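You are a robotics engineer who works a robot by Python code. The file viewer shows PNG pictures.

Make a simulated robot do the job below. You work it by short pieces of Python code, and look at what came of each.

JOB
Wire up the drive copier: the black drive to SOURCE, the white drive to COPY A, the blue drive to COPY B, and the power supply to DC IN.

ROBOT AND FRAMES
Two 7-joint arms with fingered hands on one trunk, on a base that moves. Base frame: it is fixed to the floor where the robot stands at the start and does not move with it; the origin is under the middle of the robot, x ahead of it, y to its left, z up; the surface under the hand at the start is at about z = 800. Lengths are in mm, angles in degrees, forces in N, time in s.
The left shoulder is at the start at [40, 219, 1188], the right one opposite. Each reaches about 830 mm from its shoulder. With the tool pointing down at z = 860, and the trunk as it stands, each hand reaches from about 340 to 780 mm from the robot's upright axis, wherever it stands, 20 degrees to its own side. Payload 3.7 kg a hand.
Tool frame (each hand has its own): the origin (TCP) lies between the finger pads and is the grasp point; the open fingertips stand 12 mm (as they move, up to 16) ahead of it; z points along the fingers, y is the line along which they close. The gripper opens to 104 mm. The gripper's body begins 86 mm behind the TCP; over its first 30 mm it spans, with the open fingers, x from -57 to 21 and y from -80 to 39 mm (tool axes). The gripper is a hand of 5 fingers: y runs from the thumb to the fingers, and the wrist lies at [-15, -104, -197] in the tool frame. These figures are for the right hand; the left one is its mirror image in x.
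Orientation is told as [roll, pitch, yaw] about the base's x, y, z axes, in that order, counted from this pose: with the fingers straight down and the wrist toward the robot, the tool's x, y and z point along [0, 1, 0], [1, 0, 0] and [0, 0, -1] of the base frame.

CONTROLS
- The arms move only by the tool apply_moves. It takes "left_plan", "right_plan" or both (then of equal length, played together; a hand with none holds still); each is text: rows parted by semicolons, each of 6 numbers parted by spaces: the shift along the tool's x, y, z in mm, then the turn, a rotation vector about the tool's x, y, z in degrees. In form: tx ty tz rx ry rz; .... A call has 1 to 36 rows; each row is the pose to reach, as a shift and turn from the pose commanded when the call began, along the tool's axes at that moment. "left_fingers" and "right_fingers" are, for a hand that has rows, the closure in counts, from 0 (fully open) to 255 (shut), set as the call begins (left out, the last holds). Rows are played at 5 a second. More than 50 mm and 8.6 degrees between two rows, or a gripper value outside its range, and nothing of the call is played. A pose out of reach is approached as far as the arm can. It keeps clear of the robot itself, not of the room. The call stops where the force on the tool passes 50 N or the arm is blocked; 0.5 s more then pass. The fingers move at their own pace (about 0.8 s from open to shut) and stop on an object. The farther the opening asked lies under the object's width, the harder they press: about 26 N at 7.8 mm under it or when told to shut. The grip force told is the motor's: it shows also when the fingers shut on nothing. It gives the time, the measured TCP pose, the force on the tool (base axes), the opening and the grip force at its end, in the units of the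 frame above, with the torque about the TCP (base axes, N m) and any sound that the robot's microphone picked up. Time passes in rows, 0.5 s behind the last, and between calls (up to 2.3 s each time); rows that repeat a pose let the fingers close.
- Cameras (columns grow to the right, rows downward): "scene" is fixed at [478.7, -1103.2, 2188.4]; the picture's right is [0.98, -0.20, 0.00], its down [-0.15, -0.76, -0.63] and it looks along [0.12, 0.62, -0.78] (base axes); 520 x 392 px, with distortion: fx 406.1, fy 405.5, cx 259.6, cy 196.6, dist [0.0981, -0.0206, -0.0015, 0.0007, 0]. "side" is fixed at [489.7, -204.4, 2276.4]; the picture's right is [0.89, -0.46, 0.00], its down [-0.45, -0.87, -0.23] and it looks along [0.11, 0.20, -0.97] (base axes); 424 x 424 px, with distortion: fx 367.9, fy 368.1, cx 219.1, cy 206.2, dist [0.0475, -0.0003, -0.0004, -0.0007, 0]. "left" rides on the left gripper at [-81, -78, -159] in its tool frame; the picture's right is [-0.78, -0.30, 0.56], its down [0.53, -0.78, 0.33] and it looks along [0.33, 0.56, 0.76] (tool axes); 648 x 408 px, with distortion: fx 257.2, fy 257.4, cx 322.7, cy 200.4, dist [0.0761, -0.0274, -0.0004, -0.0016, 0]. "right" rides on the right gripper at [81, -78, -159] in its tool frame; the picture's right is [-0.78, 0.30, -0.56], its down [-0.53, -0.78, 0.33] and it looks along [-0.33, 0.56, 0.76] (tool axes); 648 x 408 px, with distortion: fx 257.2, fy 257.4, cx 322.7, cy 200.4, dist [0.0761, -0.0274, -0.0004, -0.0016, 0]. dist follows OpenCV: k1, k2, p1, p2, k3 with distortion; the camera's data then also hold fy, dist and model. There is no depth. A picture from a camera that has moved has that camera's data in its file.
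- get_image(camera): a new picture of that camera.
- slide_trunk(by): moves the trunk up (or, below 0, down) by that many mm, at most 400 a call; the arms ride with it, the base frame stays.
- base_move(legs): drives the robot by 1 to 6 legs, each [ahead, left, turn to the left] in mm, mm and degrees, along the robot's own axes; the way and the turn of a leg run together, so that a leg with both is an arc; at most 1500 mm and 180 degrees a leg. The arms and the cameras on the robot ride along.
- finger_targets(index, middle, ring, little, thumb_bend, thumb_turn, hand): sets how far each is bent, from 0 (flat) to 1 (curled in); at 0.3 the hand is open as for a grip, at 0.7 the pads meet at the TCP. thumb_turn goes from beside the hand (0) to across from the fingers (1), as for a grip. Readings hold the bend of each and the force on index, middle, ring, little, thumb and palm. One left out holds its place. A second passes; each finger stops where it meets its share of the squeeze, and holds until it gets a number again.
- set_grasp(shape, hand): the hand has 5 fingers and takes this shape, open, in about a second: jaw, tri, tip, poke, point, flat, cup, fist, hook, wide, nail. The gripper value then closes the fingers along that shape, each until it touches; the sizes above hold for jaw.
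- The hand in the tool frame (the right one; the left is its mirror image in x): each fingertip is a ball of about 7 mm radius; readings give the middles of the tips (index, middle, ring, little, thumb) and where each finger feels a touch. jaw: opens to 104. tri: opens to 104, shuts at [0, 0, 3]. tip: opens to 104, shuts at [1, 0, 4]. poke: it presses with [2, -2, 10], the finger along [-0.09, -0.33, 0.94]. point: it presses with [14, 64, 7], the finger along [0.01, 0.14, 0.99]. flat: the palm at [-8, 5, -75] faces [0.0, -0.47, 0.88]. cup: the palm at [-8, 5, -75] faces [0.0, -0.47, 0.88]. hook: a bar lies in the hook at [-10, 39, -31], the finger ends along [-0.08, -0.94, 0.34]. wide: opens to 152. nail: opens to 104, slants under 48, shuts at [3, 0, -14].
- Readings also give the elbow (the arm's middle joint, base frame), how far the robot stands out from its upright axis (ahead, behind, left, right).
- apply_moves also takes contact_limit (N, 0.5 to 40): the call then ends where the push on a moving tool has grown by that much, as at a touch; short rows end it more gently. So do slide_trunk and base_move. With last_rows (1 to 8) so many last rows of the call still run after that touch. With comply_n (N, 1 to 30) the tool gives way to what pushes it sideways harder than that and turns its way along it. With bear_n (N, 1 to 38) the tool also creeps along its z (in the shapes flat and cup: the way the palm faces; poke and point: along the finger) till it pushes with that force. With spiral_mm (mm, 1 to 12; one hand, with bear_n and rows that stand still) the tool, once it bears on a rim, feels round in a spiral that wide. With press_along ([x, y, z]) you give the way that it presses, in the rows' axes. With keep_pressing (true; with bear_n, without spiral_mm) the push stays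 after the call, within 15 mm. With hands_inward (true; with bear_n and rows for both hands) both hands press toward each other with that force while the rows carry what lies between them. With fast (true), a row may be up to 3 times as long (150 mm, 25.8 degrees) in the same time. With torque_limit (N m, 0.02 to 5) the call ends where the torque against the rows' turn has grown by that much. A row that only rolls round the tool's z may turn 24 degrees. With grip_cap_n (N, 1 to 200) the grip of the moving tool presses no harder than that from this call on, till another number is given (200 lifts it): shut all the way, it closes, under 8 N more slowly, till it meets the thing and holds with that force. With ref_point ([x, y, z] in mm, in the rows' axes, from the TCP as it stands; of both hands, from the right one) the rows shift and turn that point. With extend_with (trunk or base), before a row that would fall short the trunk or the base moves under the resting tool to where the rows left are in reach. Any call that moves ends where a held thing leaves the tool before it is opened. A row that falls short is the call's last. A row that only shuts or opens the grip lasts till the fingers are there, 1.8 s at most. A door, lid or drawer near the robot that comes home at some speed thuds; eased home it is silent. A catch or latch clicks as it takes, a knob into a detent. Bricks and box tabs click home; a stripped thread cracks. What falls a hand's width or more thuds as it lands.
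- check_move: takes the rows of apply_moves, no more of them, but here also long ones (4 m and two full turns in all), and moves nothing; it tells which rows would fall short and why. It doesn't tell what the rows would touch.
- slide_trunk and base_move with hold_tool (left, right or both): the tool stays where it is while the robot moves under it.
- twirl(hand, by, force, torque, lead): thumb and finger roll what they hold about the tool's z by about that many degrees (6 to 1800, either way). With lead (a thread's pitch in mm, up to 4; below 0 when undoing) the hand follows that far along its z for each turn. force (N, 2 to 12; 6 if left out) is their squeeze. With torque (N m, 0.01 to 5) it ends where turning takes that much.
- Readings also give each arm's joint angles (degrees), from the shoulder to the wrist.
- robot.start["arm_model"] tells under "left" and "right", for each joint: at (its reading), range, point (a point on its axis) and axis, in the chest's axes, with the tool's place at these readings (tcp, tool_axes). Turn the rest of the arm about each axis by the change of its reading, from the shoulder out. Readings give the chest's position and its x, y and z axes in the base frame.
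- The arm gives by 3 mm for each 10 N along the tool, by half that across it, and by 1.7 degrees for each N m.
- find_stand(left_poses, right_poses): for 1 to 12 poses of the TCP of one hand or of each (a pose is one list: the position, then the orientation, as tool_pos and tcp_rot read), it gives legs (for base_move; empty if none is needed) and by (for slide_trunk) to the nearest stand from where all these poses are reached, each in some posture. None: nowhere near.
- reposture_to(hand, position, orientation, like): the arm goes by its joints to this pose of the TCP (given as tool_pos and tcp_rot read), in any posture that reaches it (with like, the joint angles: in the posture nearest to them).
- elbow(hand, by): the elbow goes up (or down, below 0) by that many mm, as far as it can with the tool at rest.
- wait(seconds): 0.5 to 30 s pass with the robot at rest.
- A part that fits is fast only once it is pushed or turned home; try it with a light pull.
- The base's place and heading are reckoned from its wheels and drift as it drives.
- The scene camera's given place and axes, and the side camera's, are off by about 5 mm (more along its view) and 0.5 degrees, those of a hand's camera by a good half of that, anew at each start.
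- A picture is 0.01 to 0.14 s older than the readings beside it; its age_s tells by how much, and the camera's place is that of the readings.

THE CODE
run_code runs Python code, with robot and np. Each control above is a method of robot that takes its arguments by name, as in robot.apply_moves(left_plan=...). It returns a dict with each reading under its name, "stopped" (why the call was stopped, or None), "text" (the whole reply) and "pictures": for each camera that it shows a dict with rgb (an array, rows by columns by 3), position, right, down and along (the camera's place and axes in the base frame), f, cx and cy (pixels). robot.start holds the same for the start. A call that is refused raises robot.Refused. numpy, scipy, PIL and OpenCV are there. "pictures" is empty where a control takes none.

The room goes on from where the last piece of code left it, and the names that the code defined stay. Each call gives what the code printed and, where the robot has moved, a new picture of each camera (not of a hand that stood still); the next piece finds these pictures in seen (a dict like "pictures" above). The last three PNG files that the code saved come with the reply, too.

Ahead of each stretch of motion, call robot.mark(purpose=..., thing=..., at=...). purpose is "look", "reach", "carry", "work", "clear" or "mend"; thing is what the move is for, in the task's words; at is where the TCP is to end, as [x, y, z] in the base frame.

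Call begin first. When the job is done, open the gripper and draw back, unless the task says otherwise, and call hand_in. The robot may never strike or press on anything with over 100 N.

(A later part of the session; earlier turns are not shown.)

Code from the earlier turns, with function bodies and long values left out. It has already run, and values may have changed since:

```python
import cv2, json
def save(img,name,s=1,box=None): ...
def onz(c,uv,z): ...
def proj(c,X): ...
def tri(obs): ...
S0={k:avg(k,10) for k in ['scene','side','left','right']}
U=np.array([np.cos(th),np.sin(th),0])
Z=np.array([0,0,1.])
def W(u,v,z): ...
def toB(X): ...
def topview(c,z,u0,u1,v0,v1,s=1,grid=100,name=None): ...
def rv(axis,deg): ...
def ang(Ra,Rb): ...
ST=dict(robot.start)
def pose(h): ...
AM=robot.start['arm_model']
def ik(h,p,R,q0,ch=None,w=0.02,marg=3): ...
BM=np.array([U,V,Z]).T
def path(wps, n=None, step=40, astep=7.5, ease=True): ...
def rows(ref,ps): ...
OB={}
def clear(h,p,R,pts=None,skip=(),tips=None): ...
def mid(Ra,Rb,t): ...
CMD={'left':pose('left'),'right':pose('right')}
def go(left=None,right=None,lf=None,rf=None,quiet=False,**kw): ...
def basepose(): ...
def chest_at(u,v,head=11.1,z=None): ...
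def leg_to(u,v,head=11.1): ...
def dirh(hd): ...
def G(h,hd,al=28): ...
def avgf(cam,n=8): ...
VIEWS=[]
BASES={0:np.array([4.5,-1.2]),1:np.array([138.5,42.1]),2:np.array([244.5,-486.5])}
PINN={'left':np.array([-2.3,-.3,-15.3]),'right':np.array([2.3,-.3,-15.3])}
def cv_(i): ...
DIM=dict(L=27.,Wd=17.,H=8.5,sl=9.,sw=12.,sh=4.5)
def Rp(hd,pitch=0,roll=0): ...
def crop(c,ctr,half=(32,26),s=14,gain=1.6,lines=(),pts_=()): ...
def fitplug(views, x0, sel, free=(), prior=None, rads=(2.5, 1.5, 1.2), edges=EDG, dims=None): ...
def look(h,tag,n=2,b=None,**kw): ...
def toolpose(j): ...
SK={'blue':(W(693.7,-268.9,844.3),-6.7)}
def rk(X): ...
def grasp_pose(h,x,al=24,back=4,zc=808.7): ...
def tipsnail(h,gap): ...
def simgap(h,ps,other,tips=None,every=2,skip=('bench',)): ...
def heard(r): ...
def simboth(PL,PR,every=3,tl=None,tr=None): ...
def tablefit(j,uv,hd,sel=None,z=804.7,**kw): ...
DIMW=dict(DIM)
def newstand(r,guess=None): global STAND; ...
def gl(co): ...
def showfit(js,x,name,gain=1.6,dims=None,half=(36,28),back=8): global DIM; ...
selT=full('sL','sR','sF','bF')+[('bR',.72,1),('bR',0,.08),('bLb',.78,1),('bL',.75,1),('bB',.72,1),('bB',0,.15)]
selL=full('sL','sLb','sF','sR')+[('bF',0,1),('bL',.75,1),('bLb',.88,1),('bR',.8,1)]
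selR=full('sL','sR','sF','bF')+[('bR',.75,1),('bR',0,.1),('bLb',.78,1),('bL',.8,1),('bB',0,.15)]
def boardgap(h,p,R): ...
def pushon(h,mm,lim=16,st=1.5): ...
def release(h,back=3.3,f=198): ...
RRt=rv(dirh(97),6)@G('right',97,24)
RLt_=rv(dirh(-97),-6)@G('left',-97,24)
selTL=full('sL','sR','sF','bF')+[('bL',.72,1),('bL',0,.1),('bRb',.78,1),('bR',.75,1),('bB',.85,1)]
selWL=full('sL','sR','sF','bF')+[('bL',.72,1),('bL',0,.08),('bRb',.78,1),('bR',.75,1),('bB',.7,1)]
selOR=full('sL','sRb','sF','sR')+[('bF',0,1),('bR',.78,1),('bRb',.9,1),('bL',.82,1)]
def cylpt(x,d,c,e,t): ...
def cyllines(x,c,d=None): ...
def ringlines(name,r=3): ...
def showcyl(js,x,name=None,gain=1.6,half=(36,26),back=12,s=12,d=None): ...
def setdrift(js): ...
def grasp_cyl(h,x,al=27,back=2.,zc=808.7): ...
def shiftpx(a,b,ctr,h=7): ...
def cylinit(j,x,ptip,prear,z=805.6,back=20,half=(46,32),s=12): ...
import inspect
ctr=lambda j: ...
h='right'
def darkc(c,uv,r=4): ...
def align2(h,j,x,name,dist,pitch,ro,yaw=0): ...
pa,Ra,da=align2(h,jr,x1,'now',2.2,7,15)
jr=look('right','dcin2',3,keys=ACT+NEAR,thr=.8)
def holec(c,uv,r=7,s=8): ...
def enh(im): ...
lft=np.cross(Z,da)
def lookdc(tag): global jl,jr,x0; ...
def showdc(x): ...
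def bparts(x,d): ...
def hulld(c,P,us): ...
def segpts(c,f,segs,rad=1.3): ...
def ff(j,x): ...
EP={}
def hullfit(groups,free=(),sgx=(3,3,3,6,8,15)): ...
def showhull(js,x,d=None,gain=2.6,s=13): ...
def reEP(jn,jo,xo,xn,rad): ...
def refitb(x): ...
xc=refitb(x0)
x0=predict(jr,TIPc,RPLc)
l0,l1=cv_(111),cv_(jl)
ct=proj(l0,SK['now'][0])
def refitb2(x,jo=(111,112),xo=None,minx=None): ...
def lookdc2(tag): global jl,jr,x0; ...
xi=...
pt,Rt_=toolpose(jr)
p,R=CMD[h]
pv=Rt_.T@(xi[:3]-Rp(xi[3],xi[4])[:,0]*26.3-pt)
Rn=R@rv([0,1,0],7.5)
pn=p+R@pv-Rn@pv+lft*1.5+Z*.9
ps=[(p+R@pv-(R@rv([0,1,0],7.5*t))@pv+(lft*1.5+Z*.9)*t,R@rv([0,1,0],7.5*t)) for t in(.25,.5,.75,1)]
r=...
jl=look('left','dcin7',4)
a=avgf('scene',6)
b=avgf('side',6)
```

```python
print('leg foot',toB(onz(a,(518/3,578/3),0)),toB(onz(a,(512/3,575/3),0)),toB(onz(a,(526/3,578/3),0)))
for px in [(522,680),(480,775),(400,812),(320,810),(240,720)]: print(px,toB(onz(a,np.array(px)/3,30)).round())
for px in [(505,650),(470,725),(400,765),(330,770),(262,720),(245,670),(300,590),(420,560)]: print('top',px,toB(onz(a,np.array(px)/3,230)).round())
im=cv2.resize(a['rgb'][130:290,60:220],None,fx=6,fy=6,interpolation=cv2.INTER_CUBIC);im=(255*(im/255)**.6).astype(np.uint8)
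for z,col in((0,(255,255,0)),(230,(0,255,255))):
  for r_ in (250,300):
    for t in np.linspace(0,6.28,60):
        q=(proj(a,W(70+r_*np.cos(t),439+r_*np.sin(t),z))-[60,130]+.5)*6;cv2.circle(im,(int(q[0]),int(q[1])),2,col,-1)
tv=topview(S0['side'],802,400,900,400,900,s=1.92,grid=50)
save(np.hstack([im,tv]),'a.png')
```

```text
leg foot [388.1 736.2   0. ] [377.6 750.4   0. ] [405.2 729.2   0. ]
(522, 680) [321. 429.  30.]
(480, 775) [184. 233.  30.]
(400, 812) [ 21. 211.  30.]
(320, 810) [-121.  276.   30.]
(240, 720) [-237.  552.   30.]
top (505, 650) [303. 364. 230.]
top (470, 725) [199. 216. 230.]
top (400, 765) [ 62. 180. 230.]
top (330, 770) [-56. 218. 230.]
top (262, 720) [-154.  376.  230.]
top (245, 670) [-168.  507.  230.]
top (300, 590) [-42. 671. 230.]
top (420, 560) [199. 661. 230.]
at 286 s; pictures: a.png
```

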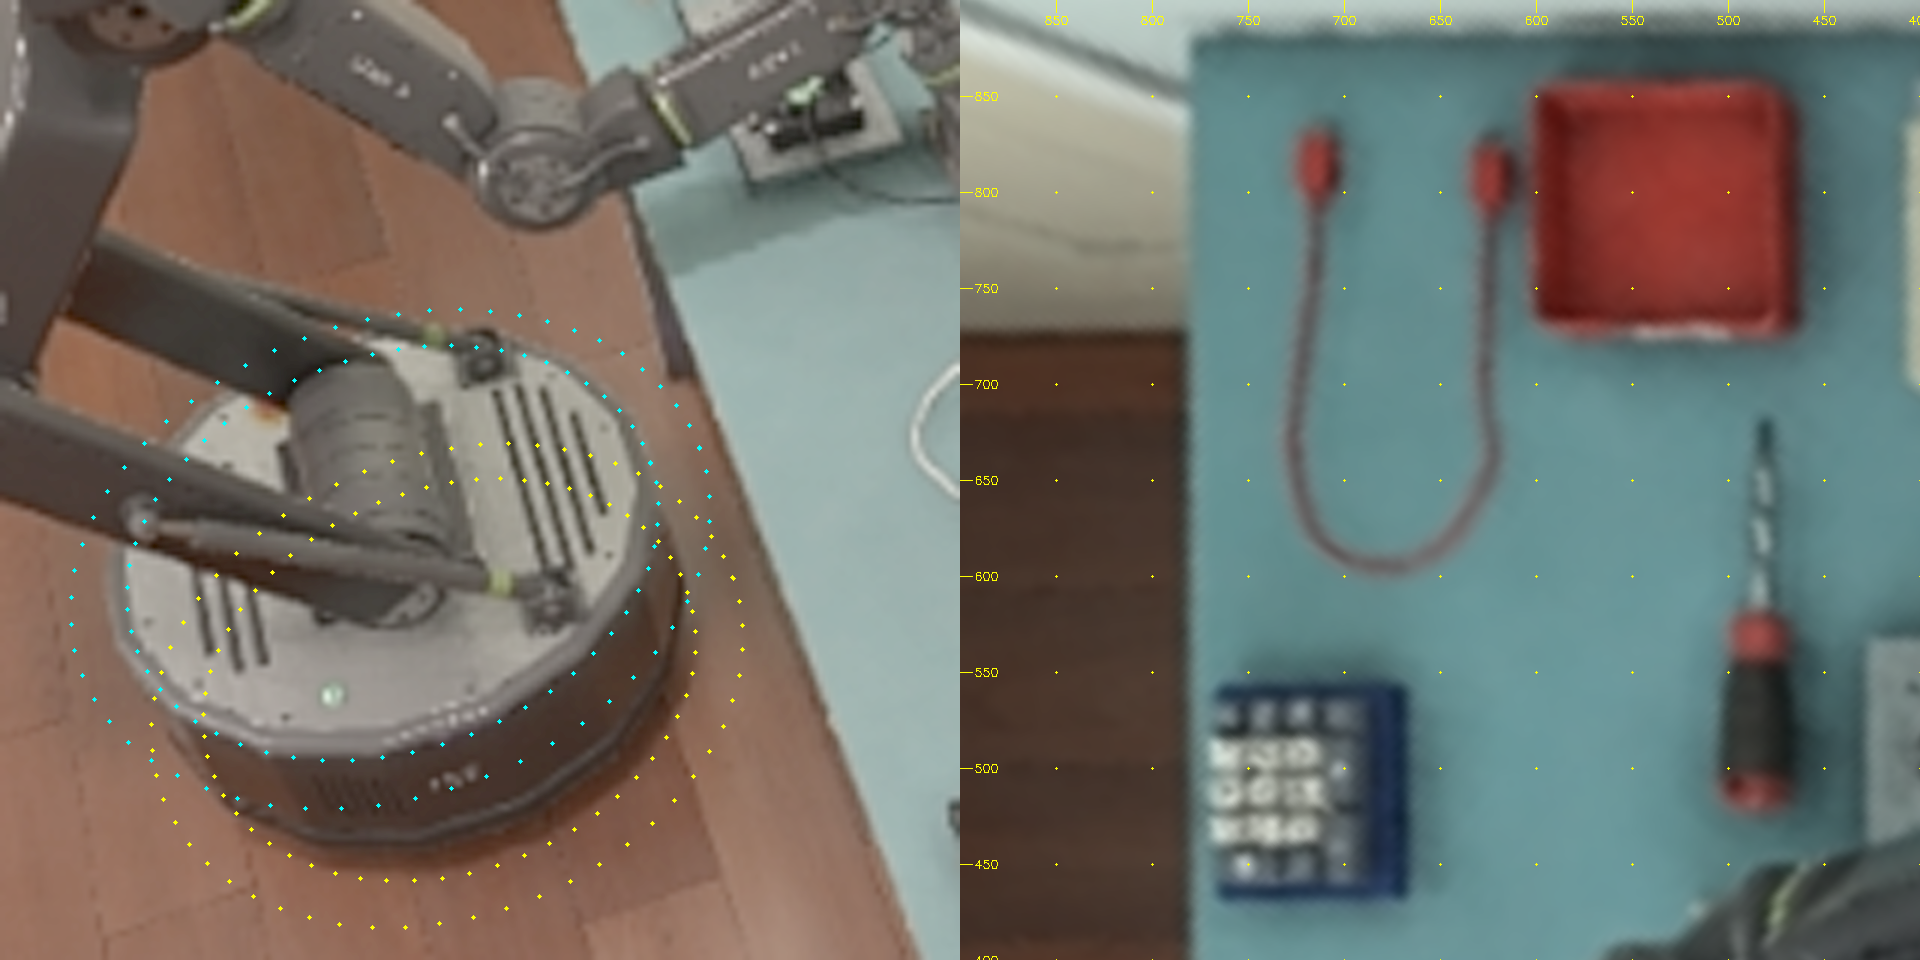

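```python
OB['bleg']=(W(393,748,390),BM,np.array([20,20,390.]))
print(AM['right']['range'],PINN)
xA=np.r_[W(838,714,804.7),0,0,0]
def besik(h,p,R,ch,seeds):
    o=[ik(h,p,R,np.array(q,float),ch) for q in seeds];return min(o,key=lambda t:t[1])
qR=np.array(ST['right_joint angles'],float);qL=np.array(ST['left_joint angles'],float);print(qR,qL)
pg,Rg=grasp_pose('right',xA,27);print(toB(pg))
for (u,v,hd) in[(70,815,11.1),(70,760,11.1),(70,700,11.1),(70,650,11.1),(70,700,25),(70,650,30),(70,600,35),(120,520,40)]:
  for z in(1189,1120):
    q,e,pts=ik('right',pg,Rg,qR,chest_at(u,v,hd,z));print('R',u,v,hd,z,q.round(),'err%.0f'%e,clear('right',pg,Rg,pts,('bench',)))
pg,Rg=grasp_pose('left',xA,24)
for (u,v,hd) in[(63,434,10.5),(110,480,11.1),(140,480,11.1),(100,550,11.1)]:
  for z in(1189,1120):
    q,e,pts=ik('left',pg,Rg,qL,chest_at(u,v,hd,z));print('L',u,v,hd,z,q.round(),'err%.0f'%e,clear('left',pg,Rg,pts,('bench',)))
```

```text
[[-66.0, 170.0], [-23.0, 147.0], [-147.0, 147.0], [2.0, 144.0], [-164.0, 164.0], [-115.0, 115.0], [-172.0, 172.0]] {'left': array([ -2.3,  -0.3, -15.3]), 'right': array([  2.3,  -0.3, -15.3])}
[ 33.5  12.7  -3.8  77.  -11.7 -88.4 101.9] [ 67.4  27.4 -78.5  91.6  52.8 -56.6  69.8]
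[807.6 709.9 794. ]
R 70 815 11.1 1189 [ 65. -16. -29.   8. -26. -61. 136.] err48 ('wall', np.float64(60.9), 36)
R 70 815 11.1 1120 [ 71. -17. -25.   8. -27. -69. 131.] err32 ('wall', np.float64(60.9), 36)
R 70 760 11.1 1189 [ 64. -19. -31.   8. -26. -62. 138.] err62 ('wall', np.float64(60.9), 36)
R 70 760 11.1 1120 [ 71. -20. -45.   8.  -8. -69. 135.] err46 ('wall', np.float64(60.9), 36)
R 70 700 11.1 1189 [ 67. -20. -88.  11.  30. -63. 146.] err80 ('wall', np.float64(60.9), 36)
R 70 700 11.1 1120 [ 74. -20. -89.  13.  34. -70. 143.] err65 ('wall', np.float64(60.9), 36)
R 70 650 11.1 1189 [ 67. -20. -90.  16.  30. -64. 149.] err99 ('wall', np.float64(60.9), 36)
R 70 650 11.1 1120 [ 74. -20. -90.  19.  34. -71. 146.] err84 ('wall', np.float64(60.9), 36)
R 70 700 25 1189 [ 65. -12. -27.   8. -26. -69. 142.] err43 ('wall', np.float64(60.9), 36)
R 70 700 25 1120 [ 71. -14. -24.   8. -26. -76. 138.] err28 ('wall', np.float64(60.9), 36)
R 70 650 30 1189 [ 65. -12. -27.   8. -24. -71. 145.] err48 ('wall', np.float64(60.9), 36)
R 70 650 30 1120 [ 72. -13. -23.   8. -26. -78. 141.] err33 ('wall', np.float64(60.9), 36)
R 70 600 35 1189 [ 66. -10. -27.   8. -23. -72. 147.] err54 ('wall', np.float64(60.9), 36)
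R 70 600 35 1120 [ 72. -11. -24.   8. -24. -80. 143.] err39 ('wall', np.float64(60.9), 36)
R 120 520 40 1189 [ 66. -14. -26.   8. -23. -78. 153.] err51 ('wall', np.float64(60.9), 36)
R 120 520 40 1120 [ 72. -15. -23.   8. -25. -86. 149.] err37 ('wall', np.float64(60.9), 36)
L 63 434 10.5 1189 [ 69.   1. -86.   8.  36. -56. 127.] err31 ('wall', np.float64(51.9), 36)
L 63 434 10.5 1120 [ 75.   0. -86.   8.  39. -63. 122.] err15 ('wall', np.float64(51.9), 36)
L 110 480 11.1 1189 [ 68.  -5. -90.   8.  38. -64. 131.] err3 ('wall', np.float64(51.9), 36)
L 110 480 11.1 1120 [ 73.   7. -83.  34.  33. -81. 134.] err0 ('wall', np.float64(51.9), 36)
L 140 480 11.1 1189 [ 65.   9. -83.  39.  28. -79. 140.] err0 ('wall', np.float64(51.9), 36)
L 140 480 11.1 1120 [ 70.  15. -80.  52.  29. -90. 138.] err0 ('wall', np.float64(51.9), 36)
L 100 550 11.1 1189 [ 68. -11. -89.   8.  35. -65. 135.] err21 ('wall', np.float64(51.9), 36)
L 100 550 11.1 1120 [ 75. -12. -89.   8.  39. -73. 130.] err6 ('wall', np.float64(51.9), 36)
at 286 s; pictures: none, as the robot has not moved
```

```python
print(BM.T@RLt_,BM.T@RRt)
print([(j,VIEWS[j]['tag'],VIEWS[j]['name'],toB(VIEWS[j]['pose'][0]).round()) for j in range(55,88) if 'pose' in VIEWS[j]])
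print({k:toB(np.r_[v,0]).round() for k,v in BASES.items()})
def plugpose(h,tip,hd,al):
    R=G(h,hd,al);return tip-dirh(hd)*28.2+Z*4-R@PINN[h],R
qLm=np.array([45,10,-20,70,-10,-90,110.]);
def marg(h,q): rg=np.array(AM[h]['range']);return round(float(np.minimum(q-rg[:,0],rg[:,1]-q).min()))
pS,RS=plugpose('left',W(694,26,845),-2,24);pK,RK=plugpose('right',W(710,195,845),0,27);pB,RB=plugpose('right',W(637,428,804.7),75,27)
for (u,v,hd) in[(60,-80,0),(80,0,-8),(80,60,-14),(100,100,-18),(110,150,-24),(120,200,-30)]:
    ch=chest_at(u,v,11.1+hd);q,e,pts=ik('left',pS,RS,qLm,ch);q2,e2,_=ik('right',W(600,-310,897),RRt,qL,ch);q3,e3,_=ik('left',W(615,380,1300),G('left',-100,70),qL,ch)
    print((u,v,hd),'L src',q.round(),'e%.0f'%e,'| R obs',q2.round(),'e%.0f'%e2,'| L hang',q3.round(),'e%.0f'%e3)
for (u,v,hd) in[(60,330,0),(80,200,10),(100,150,15),(100,100,20),(110,60,25)]:
    ch=chest_at(u,v,11.1+hd);q,e,pts=ik('right',pK,RK,qLm,ch);q2,e2,_=ik('left',W(600,535,897),RLt_,qL,ch);q3,e3,_=ik('right',pB,RB,qL,ch)
    print((u,v,hd),'R blk',q.round(),'e%.0f'%e,'| L obs',q2.round(),'e%.0f'%e2,'| R pick',q3.round(),'e%.0f'%e3)
```

```text
[[ 0.1  1.  -0.1]
 [ 0.9 -0.1 -0.4]
 [-0.4 -0.1 -0.9]] [[-0.1  1.  -0.1]
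 [ 0.9  0.1  0.4]
 [ 0.4 -0.1 -0.9]]
[(55, 'after_cpa', 'left', array([450., 153., 974.])), (56, 'after_cpa', 'right', array([ 560., -153.,  985.])), (57, 'stand4', 'left', array([ 477., -246.,  974.])), (58, 'stand4', 'right', array([ 584., -552.,  986.])), (59, 'w2hover', 'left', array([ 456., -303.,  805.])), (60, 'w2grip', 'left', array([ 454., -303.,  794.])), (61, 'wobs', 'right', array([ 598., -517.,  897.])), (62, 'w_pre', 'left', array([ 641., -178.,  831.])), (63, 'w_pre', 'right', array([ 599., -517.,  897.])), (64, 'w_in', 'left', array([ 648., -180.,  834.])), (65, 'w_in', 'right', array([ 599., -517.,  897.])), (66, 'w_in', 'left', array([ 648., -180.,  834.])), (67, 'w_in', 'right', array([ 599., -517.,  897.])), (68, 'w_2', 'left', array([ 647., -181.,  835.])), (69, 'w_2', 'right', array([ 599., -517.,  897.])), (70, 'w_3', 'left', array([ 646., -181.,  836.])), (71, 'w_3', 'right', array([ 599., -517.,  897.])), (72, 'w_in', 'left', array([ 650., -179.,  836.])), (73, 'w_in', 'right', array([ 599., -517.,  897.])), (74, 'w_in', 'left', array([ 650., -179.,  836.])), (75, 'w_in', 'right', array([ 599., -517.,  897.])), (76, 'w_in', 'left', array([ 655., -182.,  836.])), (77, 'w_in', 'right', array([ 598., -517.,  897.])), (78, 'w_in', 'left', array([ 664., -181.,  836.])), (79, 'w_in', 'right', array([ 598., -517.,  898.])), (80, 'w_in', 'left', array([ 664., -181.,  836.])), (81, 'w_in', 'left', array([ 681., -181.,  834.])), (82, 'w_in', 'right', array([ 599., -517.,  897.])), (83, 'after_w', 'left', array([ 506., -105., 1001.])), (84, 'stand5', 'left', array([ 589., -106., 1002.])), (85, 'stand5', 'right', array([ 683., -516.,  898.])), (86, 'bk_hover', 'right', array([ 765., -485.,  804.])), (87, 'bk_grip', 'right', array([ 767., -484.,  795.]))]
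{0: array([ 4., -2.,  0.]), 1: array([144.,  15.,   0.]), 2: array([ 146., -524.,    0.]), 3: array([41., 64.,  0.]), 4: array([  61., -330.,    0.]), 5: array([ 149., -333.,    0.]), 6: array([ 63., 434.,   0.])}
(60, -80, 0) L src [  45.   -8.  -35.   58.  -25. -100.  123.] e0 | R obs [ 61.  56. -69.  90.  80. -49.  32.] e0 | L hang [ 106.   46.  -34.    8.  102. -103.    2.] e29
(80, 0, -8) L src [  42.   -9.  -35.   61.  -27. -107.  128.] e0 | R obs [ 59.  51. -62.  80.  88. -55.  13.] e0 | L hang [ 81.  64. -24.  50. 117. -97.  25.] e0
(80, 60, -14) L src [  45.  -11.  -33.   56.  -28. -109.  133.] e0 | R obs [ 61.  41. -56.  64.  90. -63.  -2.] e0 | L hang [ 77.  82. -39.  71. 135. -79.  29.] e0
(100, 100, -18) L src [  43.  -13.  -32.   57.  -30. -112.  136.] e0 | R obs [ 62.  37. -54.  56.  91. -66. -10.] e0 | L hang [ 95.  94. -63.  85. 141. -70.  32.] e0
(110, 150, -24) L src [  43.  -16.  -24.   53.  -37. -112.  137.] e0 | R obs [ 69.  25. -50.  32.  89. -72. -26.] e0 | L hang [107. 103. -71.  98. 137. -65.  41.] e0
(120, 200, -30) L src [  46.  -18.  -19.   48.  -40. -112.  141.] e0 | R obs [ 77.  13. -47.   8.  87. -71. -42.] e20 | L hang [113. 109. -71. 108. 130. -63.  51.] e0
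(60, 330, 0) R blk [ 45.  -5. -34.  58. -25. -96. 124.] e0 | L obs [ 63.  54. -72.  92.  76. -49.  38.] e0 | R pick [ 54.   9. -80.  73.  17. -56. 101.] e0
(80, 200, 10) R blk [  45.  -10.  -34.   55.  -28. -105.  134.] e0 | L obs [ 59.  48. -60.  75.  89. -58.   8.] e0 | R pick [ 56.  -0. -83.  64.  14. -62. 113.] e0
(100, 150, 15) R blk [  44.  -12.  -34.   56.  -29. -109.  137.] e0 | L obs [ 60.  43. -56.  66.  91. -63.  -2.] e0 | R pick [ 57.  -3. -84.  62.  13. -66. 118.] e0
(100, 100, 20) R blk [  47.  -13.  -32.   48.  -29. -109.  142.] e0 | L obs [ 65.  32. -52.  46.  90. -69. -17.] e0 | R pick [ 59.  -7. -85.  53.  16. -64. 121.] e0
(110, 60, 25) R blk [  49.  -14.  -30.   46.  -29. -111.  146.] e0 | L obs [ 74.  18. -48.  18.  88. -73. -35.] e0 | R pick [ 61.  -9. -86.  47.  17. -65. 123.] e0
at 286 s; pictures: none, as the robot has not moved
```

```python
OB['copier']=(OB['copier'][0]+U*1.5,)+OB['copier'][1:]
OB['dcplug']=(W(668,80.5,845),BM,np.array([20,6,6.]));OB['psuplug']=(W(680,312,845),BM,np.array([20,6,6.]))
p,R=CMD['right'];p1=p-da*3.3;upR=rv(da,12)@Z
RT=(W(515,200,1000),RRt)
PR=path([(p1,R),(p1-da*14+upR*9,R),(p1-da*45+upR*55,mid(R,RRt,.04)),(W(570,110,950),mid(R,RRt,.45)),RT])
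RGL=G('left',0,24);LT=(W(705,662,905),RGL);pl,Rl=CMD['left']
PL=path([(pl,Rl),(W(625,520,930),mid(Rl,RGL,.4)),LT],n=len(PR))
print(len(PR),max(np.linalg.norm(b[0]-a[0]) for a,b in zip(PL,PL[1:])),max(ang(a[1],b[1]) for a,b in zip(PL,PL[1:])))
simboth(PL,PR,2,tipsnail('left',26),tipsnail('right',20))
print([round(float(boardgap('right',*q))) for q in PR])
dB=W(140,480,0)-basepose()[0];q,e,pts=ik('right',RT[0],RT[1],qL);print(clear('right',RT[0]+dB,RT[1],pts+dB,('bench',)))
```

```text
17 18.646518433389225 6.090211044785208
r 0 [650.  77. 850.] [ 31.  14.  -3.  83. -11. -92. 101.] err0 ('dcplug', np.float64(9.0), 28) other None
r 2 [614.  72. 901.] [  28.   18.   -0.   98.   -4. -100.   91.] err0 ('copier', np.float64(55.4), 12) other None
r 4 [594.  84. 924.] [  25.   22.    1.  106.    6. -100.   80.] err0 ('copier', np.float64(78.0), 12) other None
r 6 [580.  99. 940.] [  24.   25.    3.  111.   16. -100.   70.] err0 ('board', np.float64(86.6), 13) other None
r 8 [565. 116. 955.] [ 23.  28.   5. 114.  26. -99.  60.] err0 ('board', np.float64(92.8), 13) other None
r 10 [550. 135. 970.] [  23.   30.    5.  115.   36. -100.   51.] err0 ('board', np.float64(101.8), 13) other None
r 12 [536. 157. 983.] [  25.   32.    5.  116.   45. -101.   42.] err0 ('board', np.float64(111.9), 13) other None
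r 14 [523. 182. 994.] [  28.   32.    3.  115.   53. -103.   33.] err0 ('board', np.float64(122.7), 13) other None
r 16 [ 515.  200. 1000.] [  30.   32.    1.  114.   57. -104.   28.] err0 ('board', np.float64(128.2), 3) other None
l 0 [602. 434. 902.] [ 68.  28. -78.  93.  51. -59.  74.] err0 ('driver', np.float64(69.8), 21) other 222
l 2 [609. 463. 917.] [ 68.  31. -77.  98.  44. -67.  87.] err0 ('driver', np.float64(84.9), 21) other 250
l 4 [617. 493. 927.] [ 68.  32. -76. 101.  39. -75.  98.] err0 ('driver', np.float64(98.6), 21) other 283
l 6 [626. 523. 930.] [ 67.  32. -75. 101.  35. -82. 108.] err0 ('driver', np.float64(105.8), 28) other 293
l 8 [638. 553. 929.] [ 67.  32. -74.  99.  32. -89. 116.] err0 ('driver', np.float64(110.7), 28) other 305
l 10 [653. 583. 927.] [ 67.  30. -74.  95.  30. -95. 123.] err0 ('tray', np.float64(110.9), 12) other 320
l 12 [670. 613. 922.] [ 67.  28. -73.  87.  28. -99. 129.] err0 ('tray', np.float64(106.9), 28) other 317
l 14 [690. 642. 914.] [  68.   24.  -73.   77.   26. -101.  134.] err0 ('tray', np.float64(93.1), 28) other 325
l 16 [705. 662. 905.] [  68.   21.  -72.   67.   25. -101.  137.] err0 ('tray', np.float64(88.7), 28) other 313
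[44, 82, 105, 124, 140, 155, 169, 183, 197, 211, 225, 238, 251, 262, 271, 277, 281]
('board', np.float64(59.1), 3)
at 286 s; pictures: none, as the robot has not moved
```

```python
robot.mark(purpose='clear',thing='power supply plug in DC IN',at=[float(v) for v in RT[0]])
r=release('right')
PR=[(p1-da*6+upR*3,R)]+PR;PL=[(pl,Rl)]+PL
r=go(left=PL,right=PR,lf=182);print(heard(r))
jr=look('right','after_dc',3);jl=look('left','after_dc',3)
save(np.vstack([cv2.resize(cv_(j)['rgb'],None,fx=2,fy=2,interpolation=cv2.INTER_CUBIC) for j in(jl,jr)]),'a.png')
```

```text
relaxed [-5.1, -1.0, 0.8]
23.1 [0.7, -0.2, 0.0] [] []
t 293.1 stopped: None
  left uvz [704.8 661.3 904.3] {'tcp_rot': [-24.1, 0.1, 101.2], 'contact_force': [-0.4, -0.6, 0.7], 'torque': [0.01, -0.02, -0.01], 'finger_gap': 29.1, 'finger_force': 0.1, 'finger forces': [0.0, 0.0, 0.1, 0.1, 0.0, 0.0], 'joint angles': [67.5, 21.1, -71.0, 68.4, 24.4, -101.7, 137.3]}
  right uvz [514.2 199.8 996.4] {'tcp_rot': [24.1, 6.3, 18.3], 'contact_force': [-0.2, 0.0, 0.8], 'torque': [0.03, 0.0, 0.0], 'finger_gap': 22.5, 'finger_force': 0.1, 'finger forces': [0.1, 0.0, 0.0, 0.0, 0.0, 0.0], 'joint angles': [29.9, 38.2, -3.5, 115.1, 62.1, -98.2, 31.4]}
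   ["left joints allow a turn about the tool's z of: [230.0, -70.0]", "right joints allow a turn about the tool's z of: [170.0, -180.0]"]
[]
118 after_dc right ['ofan 0.61-', 'pfan 0.94']
  pnp 118 [-0.13  0.09  0.    0.01  0.01  0.  ] {'pfan': 0.01}
119 after_dc left []
at 293 s; pictures: scene, right, left, side, a.png
```

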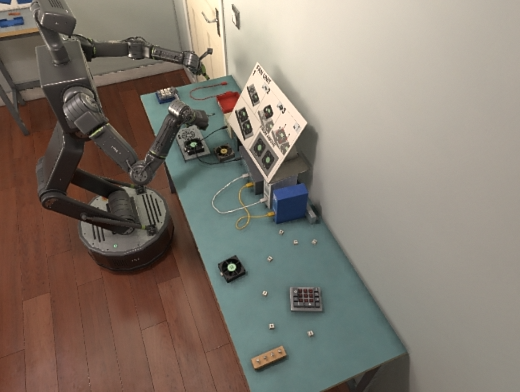

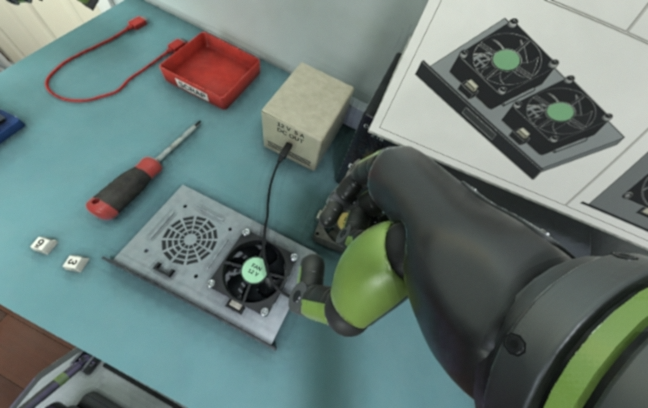

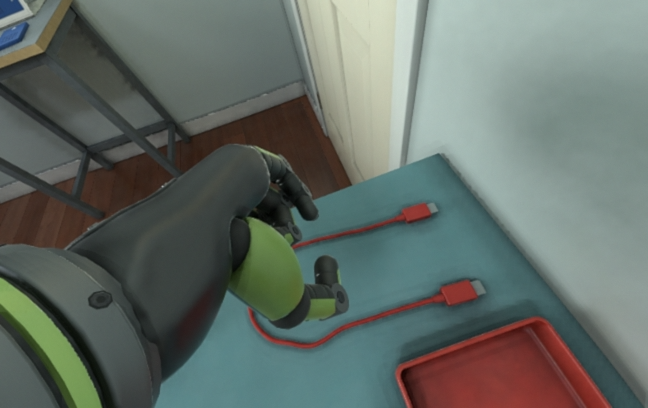

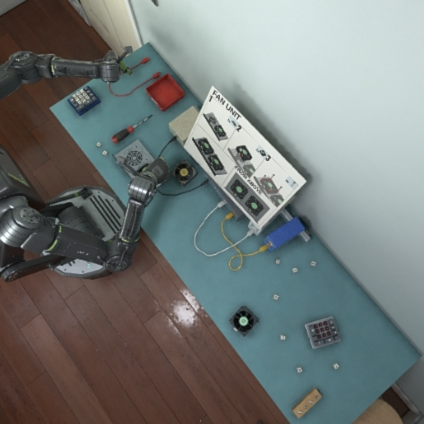

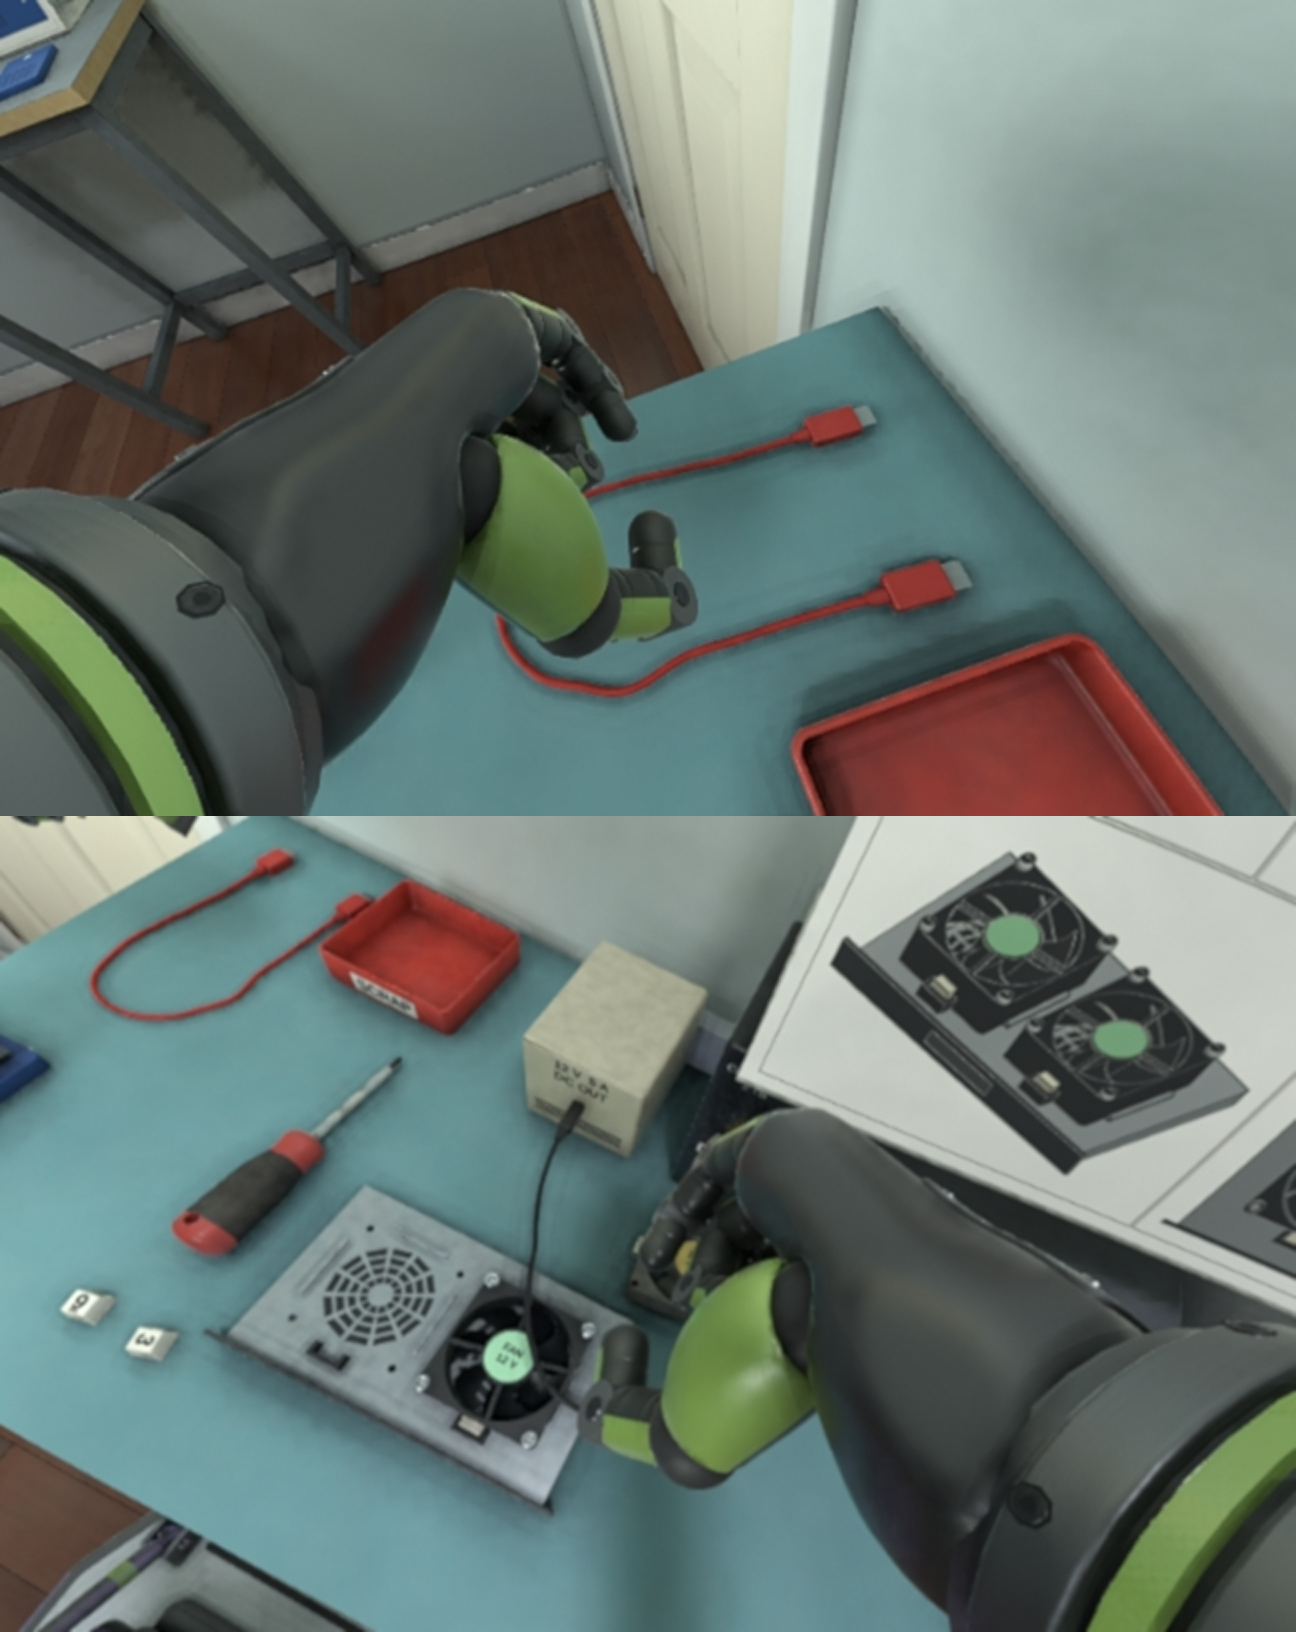

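```python
print(DIM,DIMW); print(selT,selTL,selWL,selOR,selL,selR)
xA=tablefit(jl,(417,211),0,sel=selTL,d0=DIMW) if 'd0' in inspect.signature(fitplug).parameters else tablefit(jl,(417,211),0,sel=selTL)
print(xA)
for nm,a_,b_ in(('tray fl',(793/2,742/2),(322/2,(946-816)/2)),('tray bl',(1082/2,633/2),(407/2,(879-816)/2))):
    X,e=tri([(cv_(jl),a_),(cv_(jr),b_)]);print(nm,toB(X),e)
```

```text
{'L': np.float64(27.93507400276026), 'Wd': np.float64(16.164798067591644), 'H': np.float64(8.927455716293691), 'sl': np.float64(9.167476279960919), 'sw': np.float64(12.388343658019291), 'sh': 4.5} {'L': np.float64(27.248885968460215), 'Wd': np.float64(16.51684823992612), 'H': np.float64(8.537638309210646), 'sl': np.float64(9.63906969309521), 'sw': np.float64(12.340695280170722), 'sh': 4.5}
[('sL', 0, 1), ('sR', 0, 1), ('sF', 0, 1), ('bF', 0, 1), ('bR', 0.72, 1), ('bR', 0, 0.08), ('bLb', 0.78, 1), ('bL', 0.75, 1), ('bB', 0.72, 1), ('bB', 0, 0.15)] [('sL', 0, 1), ('sR', 0, 1), ('sF', 0, 1), ('bF', 0, 1), ('bL', 0.72, 1), ('bL', 0, 0.1), ('bRb', 0.78, 1), ('bR', 0.75, 1), ('bB', 0.85, 1)] [('sL', 0, 1), ('sR', 0, 1), ('sF', 0, 1), ('bF', 0, 1), ('bL', 0.72, 1), ('bL', 0, 0.08), ('bRb', 0.78, 1), ('bR', 0.75, 1), ('bB', 0.7, 1)] [('sL', 0, 1), ('sRb', 0, 1), ('sF', 0, 1), ('sR', 0, 1), ('bF', 0, 1), ('bR', 0.78, 1), ('bRb', 0.9, 1), ('bL', 0.82, 1)] [('sL', 0, 1), ('sLb', 0, 1), ('sF', 0, 1), ('sR', 0, 1), ('bF', 0, 1), ('bL', 0.75, 1), ('bLb', 0.88, 1), ('bR', 0.8, 1)] [('sL', 0, 1), ('sR', 0, 1), ('sF', 0, 1), ('bF', 0, 1), ('bR', 0.75, 1), ('bR', 0, 0.1), ('bLb', 0.78, 1), ('bL', 0.8, 1), ('bB', 0, 0.15)]
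tip [839.9  702.36 804.68] hpr [-3.72 -0.    0.  ] {} sd [0.14 0.22 0.2  0.63 0.1  0.1 ] 
  res {'0sL': -0.07, '0sR': 0.07, '0sF': -0.01, '0bF': -0.07, '0bL': -0.1, '0bRb': 0.41, '0bR': -0.09, '0bB': 0.25}
[689.  850.9 804.7  -3.7  -0.    0. ]
tray fl [731.6 574.3 830.6] [2.2 2.2]
tray bl [850.7 577.  828. ] [0.5 0.5]
at 293 s; pictures: none, as the robot has not moved
```

```python
xB=tablefit(jl,(459,292),0,sel=selTL,dims=DIMW)
pg,Rg=grasp_pose('left',xA,24)
robot.mark(purpose='reach',thing='red cable plug',at=[float(v) for v in pg])
print(leg_to(138,470))
r=robot.base_move(legs=[leg_to(138,470)]);newstand(r)
jr=look('right','stand7',3,srch=16);jl=look('left','stand7',3)
c=cv_(jl);xA2=tablefit(jl,proj(c,xA[:3]-dirh(xA[3])*23+Z*4),xA[3],sel=selTL,dims=DIMW)
showfit([jl],xA2,None,dims=DIMW)
```

```text
tip [834.02 612.44 804.69] hpr [-4.2  -0.01 -0.  ] {} sd [0.16 0.13 0.2  0.54 0.1  0.1 ] 
  res {'0sL': -0.08, '0sR': -0.02, '0sF': -0.36, '0bF': 0.27, '0bL': 0.04, '0bRb': 0.04, '0bR': 0.48, '0bB': -0.04}
[74.63182099949114, 36.48597536882251, 0.5999999999999996]
stand 7 [132.5 468.9   0. ] [39.8, 485.6, 11.0] None []
120 stand7 right ['kpnum 0.62-', 'pfan 0.99']
  pnp 120 [ 1.51  0.47 -0.09  0.05 -0.12 -0.01] {'pfan': 0.04}
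121 stand7 left []
tip [840.28 703.02 804.68] hpr [-3.83 -0.   -0.  ] {} sd [0.18 0.2  0.2  0.77 0.1  0.1 ] 
  res {'0sL': -0.09, '0sR': -0.02, '0sF': -0.15, '0bF': 0.36, '0bL': -0.1, '0bRb': 0.32, '0bR': 0.19, '0bB': -0.29}
at 295 s; pictures: scene, right, left, side, a.png
```

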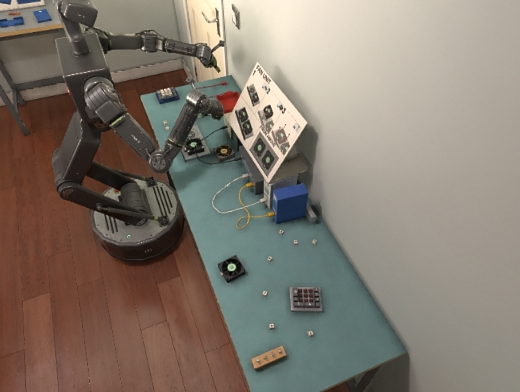

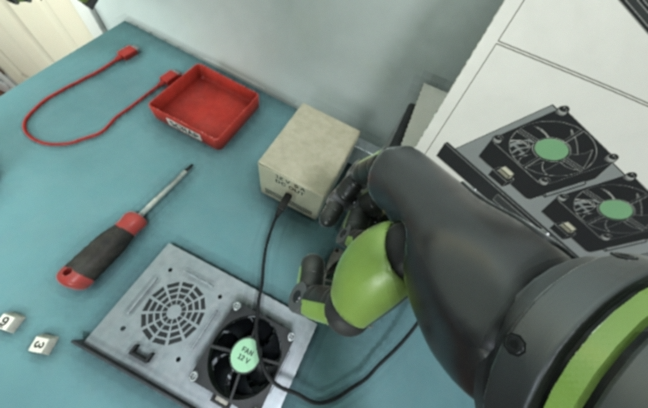

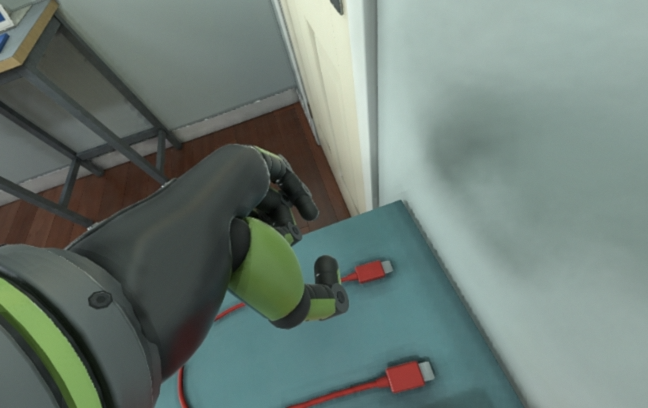

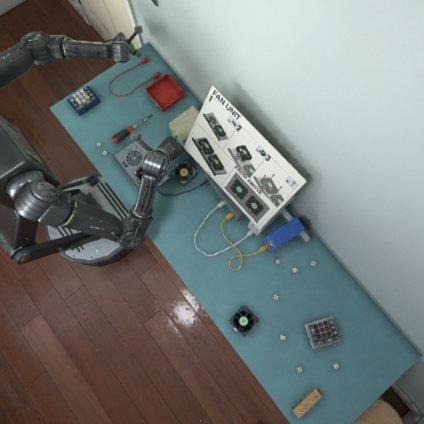

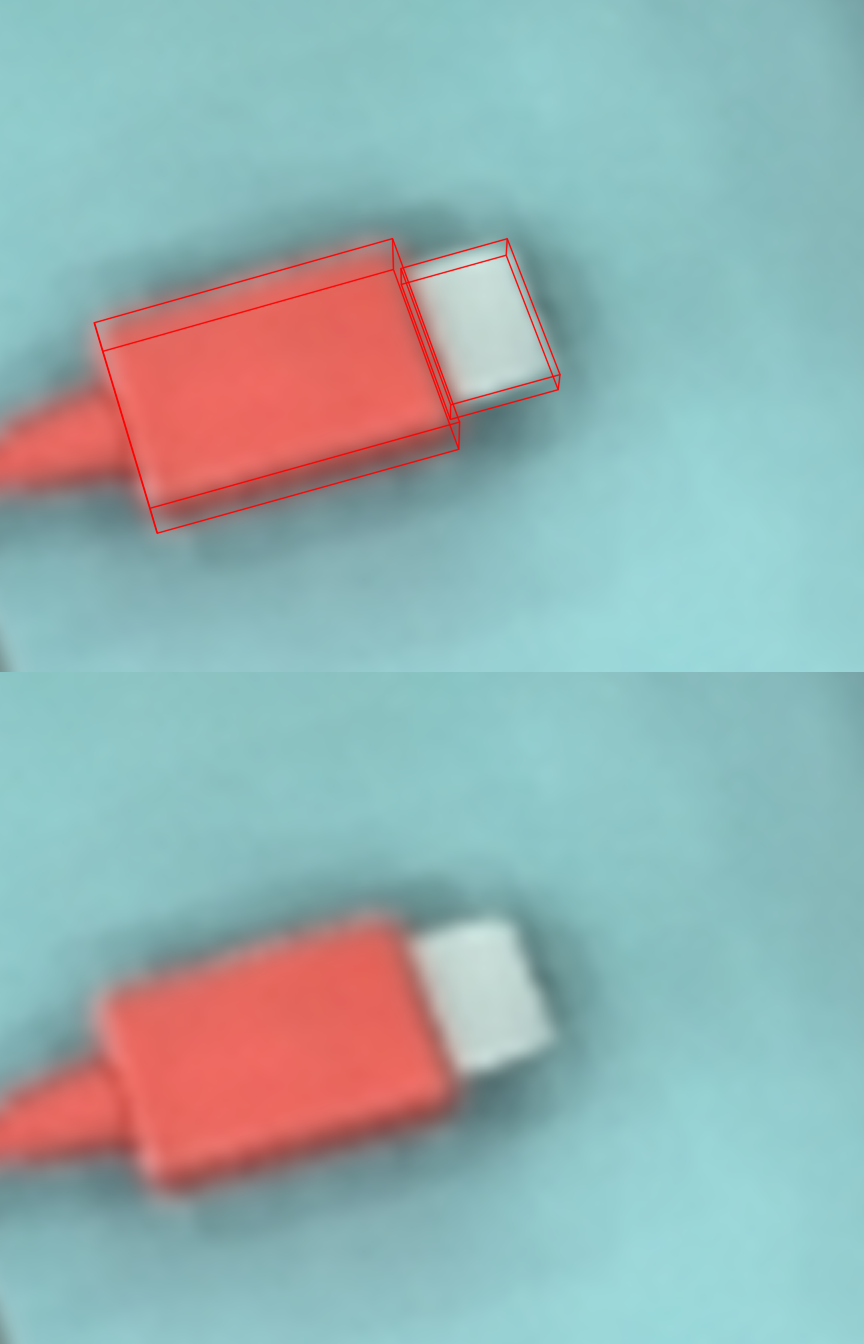

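```python
h='left';pg,Rg=grasp_pose(h,xA2,24)
ps=path([CMD[h],(pg+Z*45-dirh(0)*6,Rg),(pg+Z*10,Rg)],step=30)
print(robot.check_move(left_plan=rows(CMD[h],ps+[(pg-Z*4,Rg)]))['text'][:400]);simgap(h,ps,None,tipsnail(h,29),every=2)
for al in(24,27):
    for d in(-3,9.6,19): print(al,d,round(float(boardgap(h,*[(rk(q) if i==0 else q) for i,q in enumerate(plugpose(h,W(684+d,26,845),-2,al))])),1))
r=go(left=ps,lf=182,contact_limit=None) if False else go(left=ps,lf=182)
jl=look(h,'r_hover',3);c=cv_(jl)
xA3=tablefit(jl,proj(c,xA2[:3]-dirh(xA2[3])*23+Z*4),xA2[3],sel=selTL,dims=DIMW)
pg,Rg=grasp_pose(h,xA3,24);print('offset',toB(pg+Z*10-pose(h)[0]),toB(pg+Z*10-CMD[h][0]),ang(Rg,CMD[h][1]))
showfit([jl],xA3,None,dims=DIMW)
```

```text
every row is in reach
left fingertips at the last pose, as now bent (base frame): [[653.0, 865.0, 803.0], [633.0, 836.0, 830.0], [615.0, 830.0, 830.0], [602.0, 828.0, 832.0], [658.0, 820.0, 805.0]]
l 0 [788. 703. 885.] [ 67.  19. -72.  63.  24. -97. 136.] err0 ('wall', np.float64(72.3), 36) other None
l 2 [807. 701. 822.] [ 64.  14. -74.  49.  21. -84. 135.] err0 ('wall', np.float64(57.8), 36) other None
l 3 [809. 701. 804.] [ 63.  12. -75.  44.  21. -80. 135.] err0 ('wall', np.float64(55.3), 36) other None
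24 -3 32.5
24 9.6 21.7
24 19 13.6
27 -3 40.8
27 9.6 29.9
27 19 21.8
t 296.1 stopped: None
  left uvz [810.  700.1 804. ] {'tcp_rot': [-24.1, 0.1, 97.2], 'contact_force': [0.2, -0.5, 0.7], 'torque': [-0.01, 0.0, -0.02], 'finger_gap': 29.1, 'finger_force': 0.1, 'finger forces': [0.0, 0.0, 0.1, 0.0, 0.0, 0.0], 'joint angles': [62.0, 12.2, -72.6, 45.6, 19.1, -81.1, 134.4]}
   ["left joints allow a turn about the tool's z of: [170.0, -20.0]"]
122 r_hover left []
tip [840.68 702.59 804.69] hpr [-4.54 -0.   -0.  ] {} sd [0.12 0.14 0.2  0.45 0.1  0.1 ] 
  res {'0sL': 0.05, '0sR': -0.08, '0sF': -0.25, '0bF': 0.19, '0bL': -0.08, '0bRb': 0.23, '0bR': 0.79, '0bB': -0.37}
offset [-0.5  0.9 -0.2] [ 0.4 -0.1  0. ] 0.711160903228727
at 296 s; pictures: scene, left, side, a.png
```

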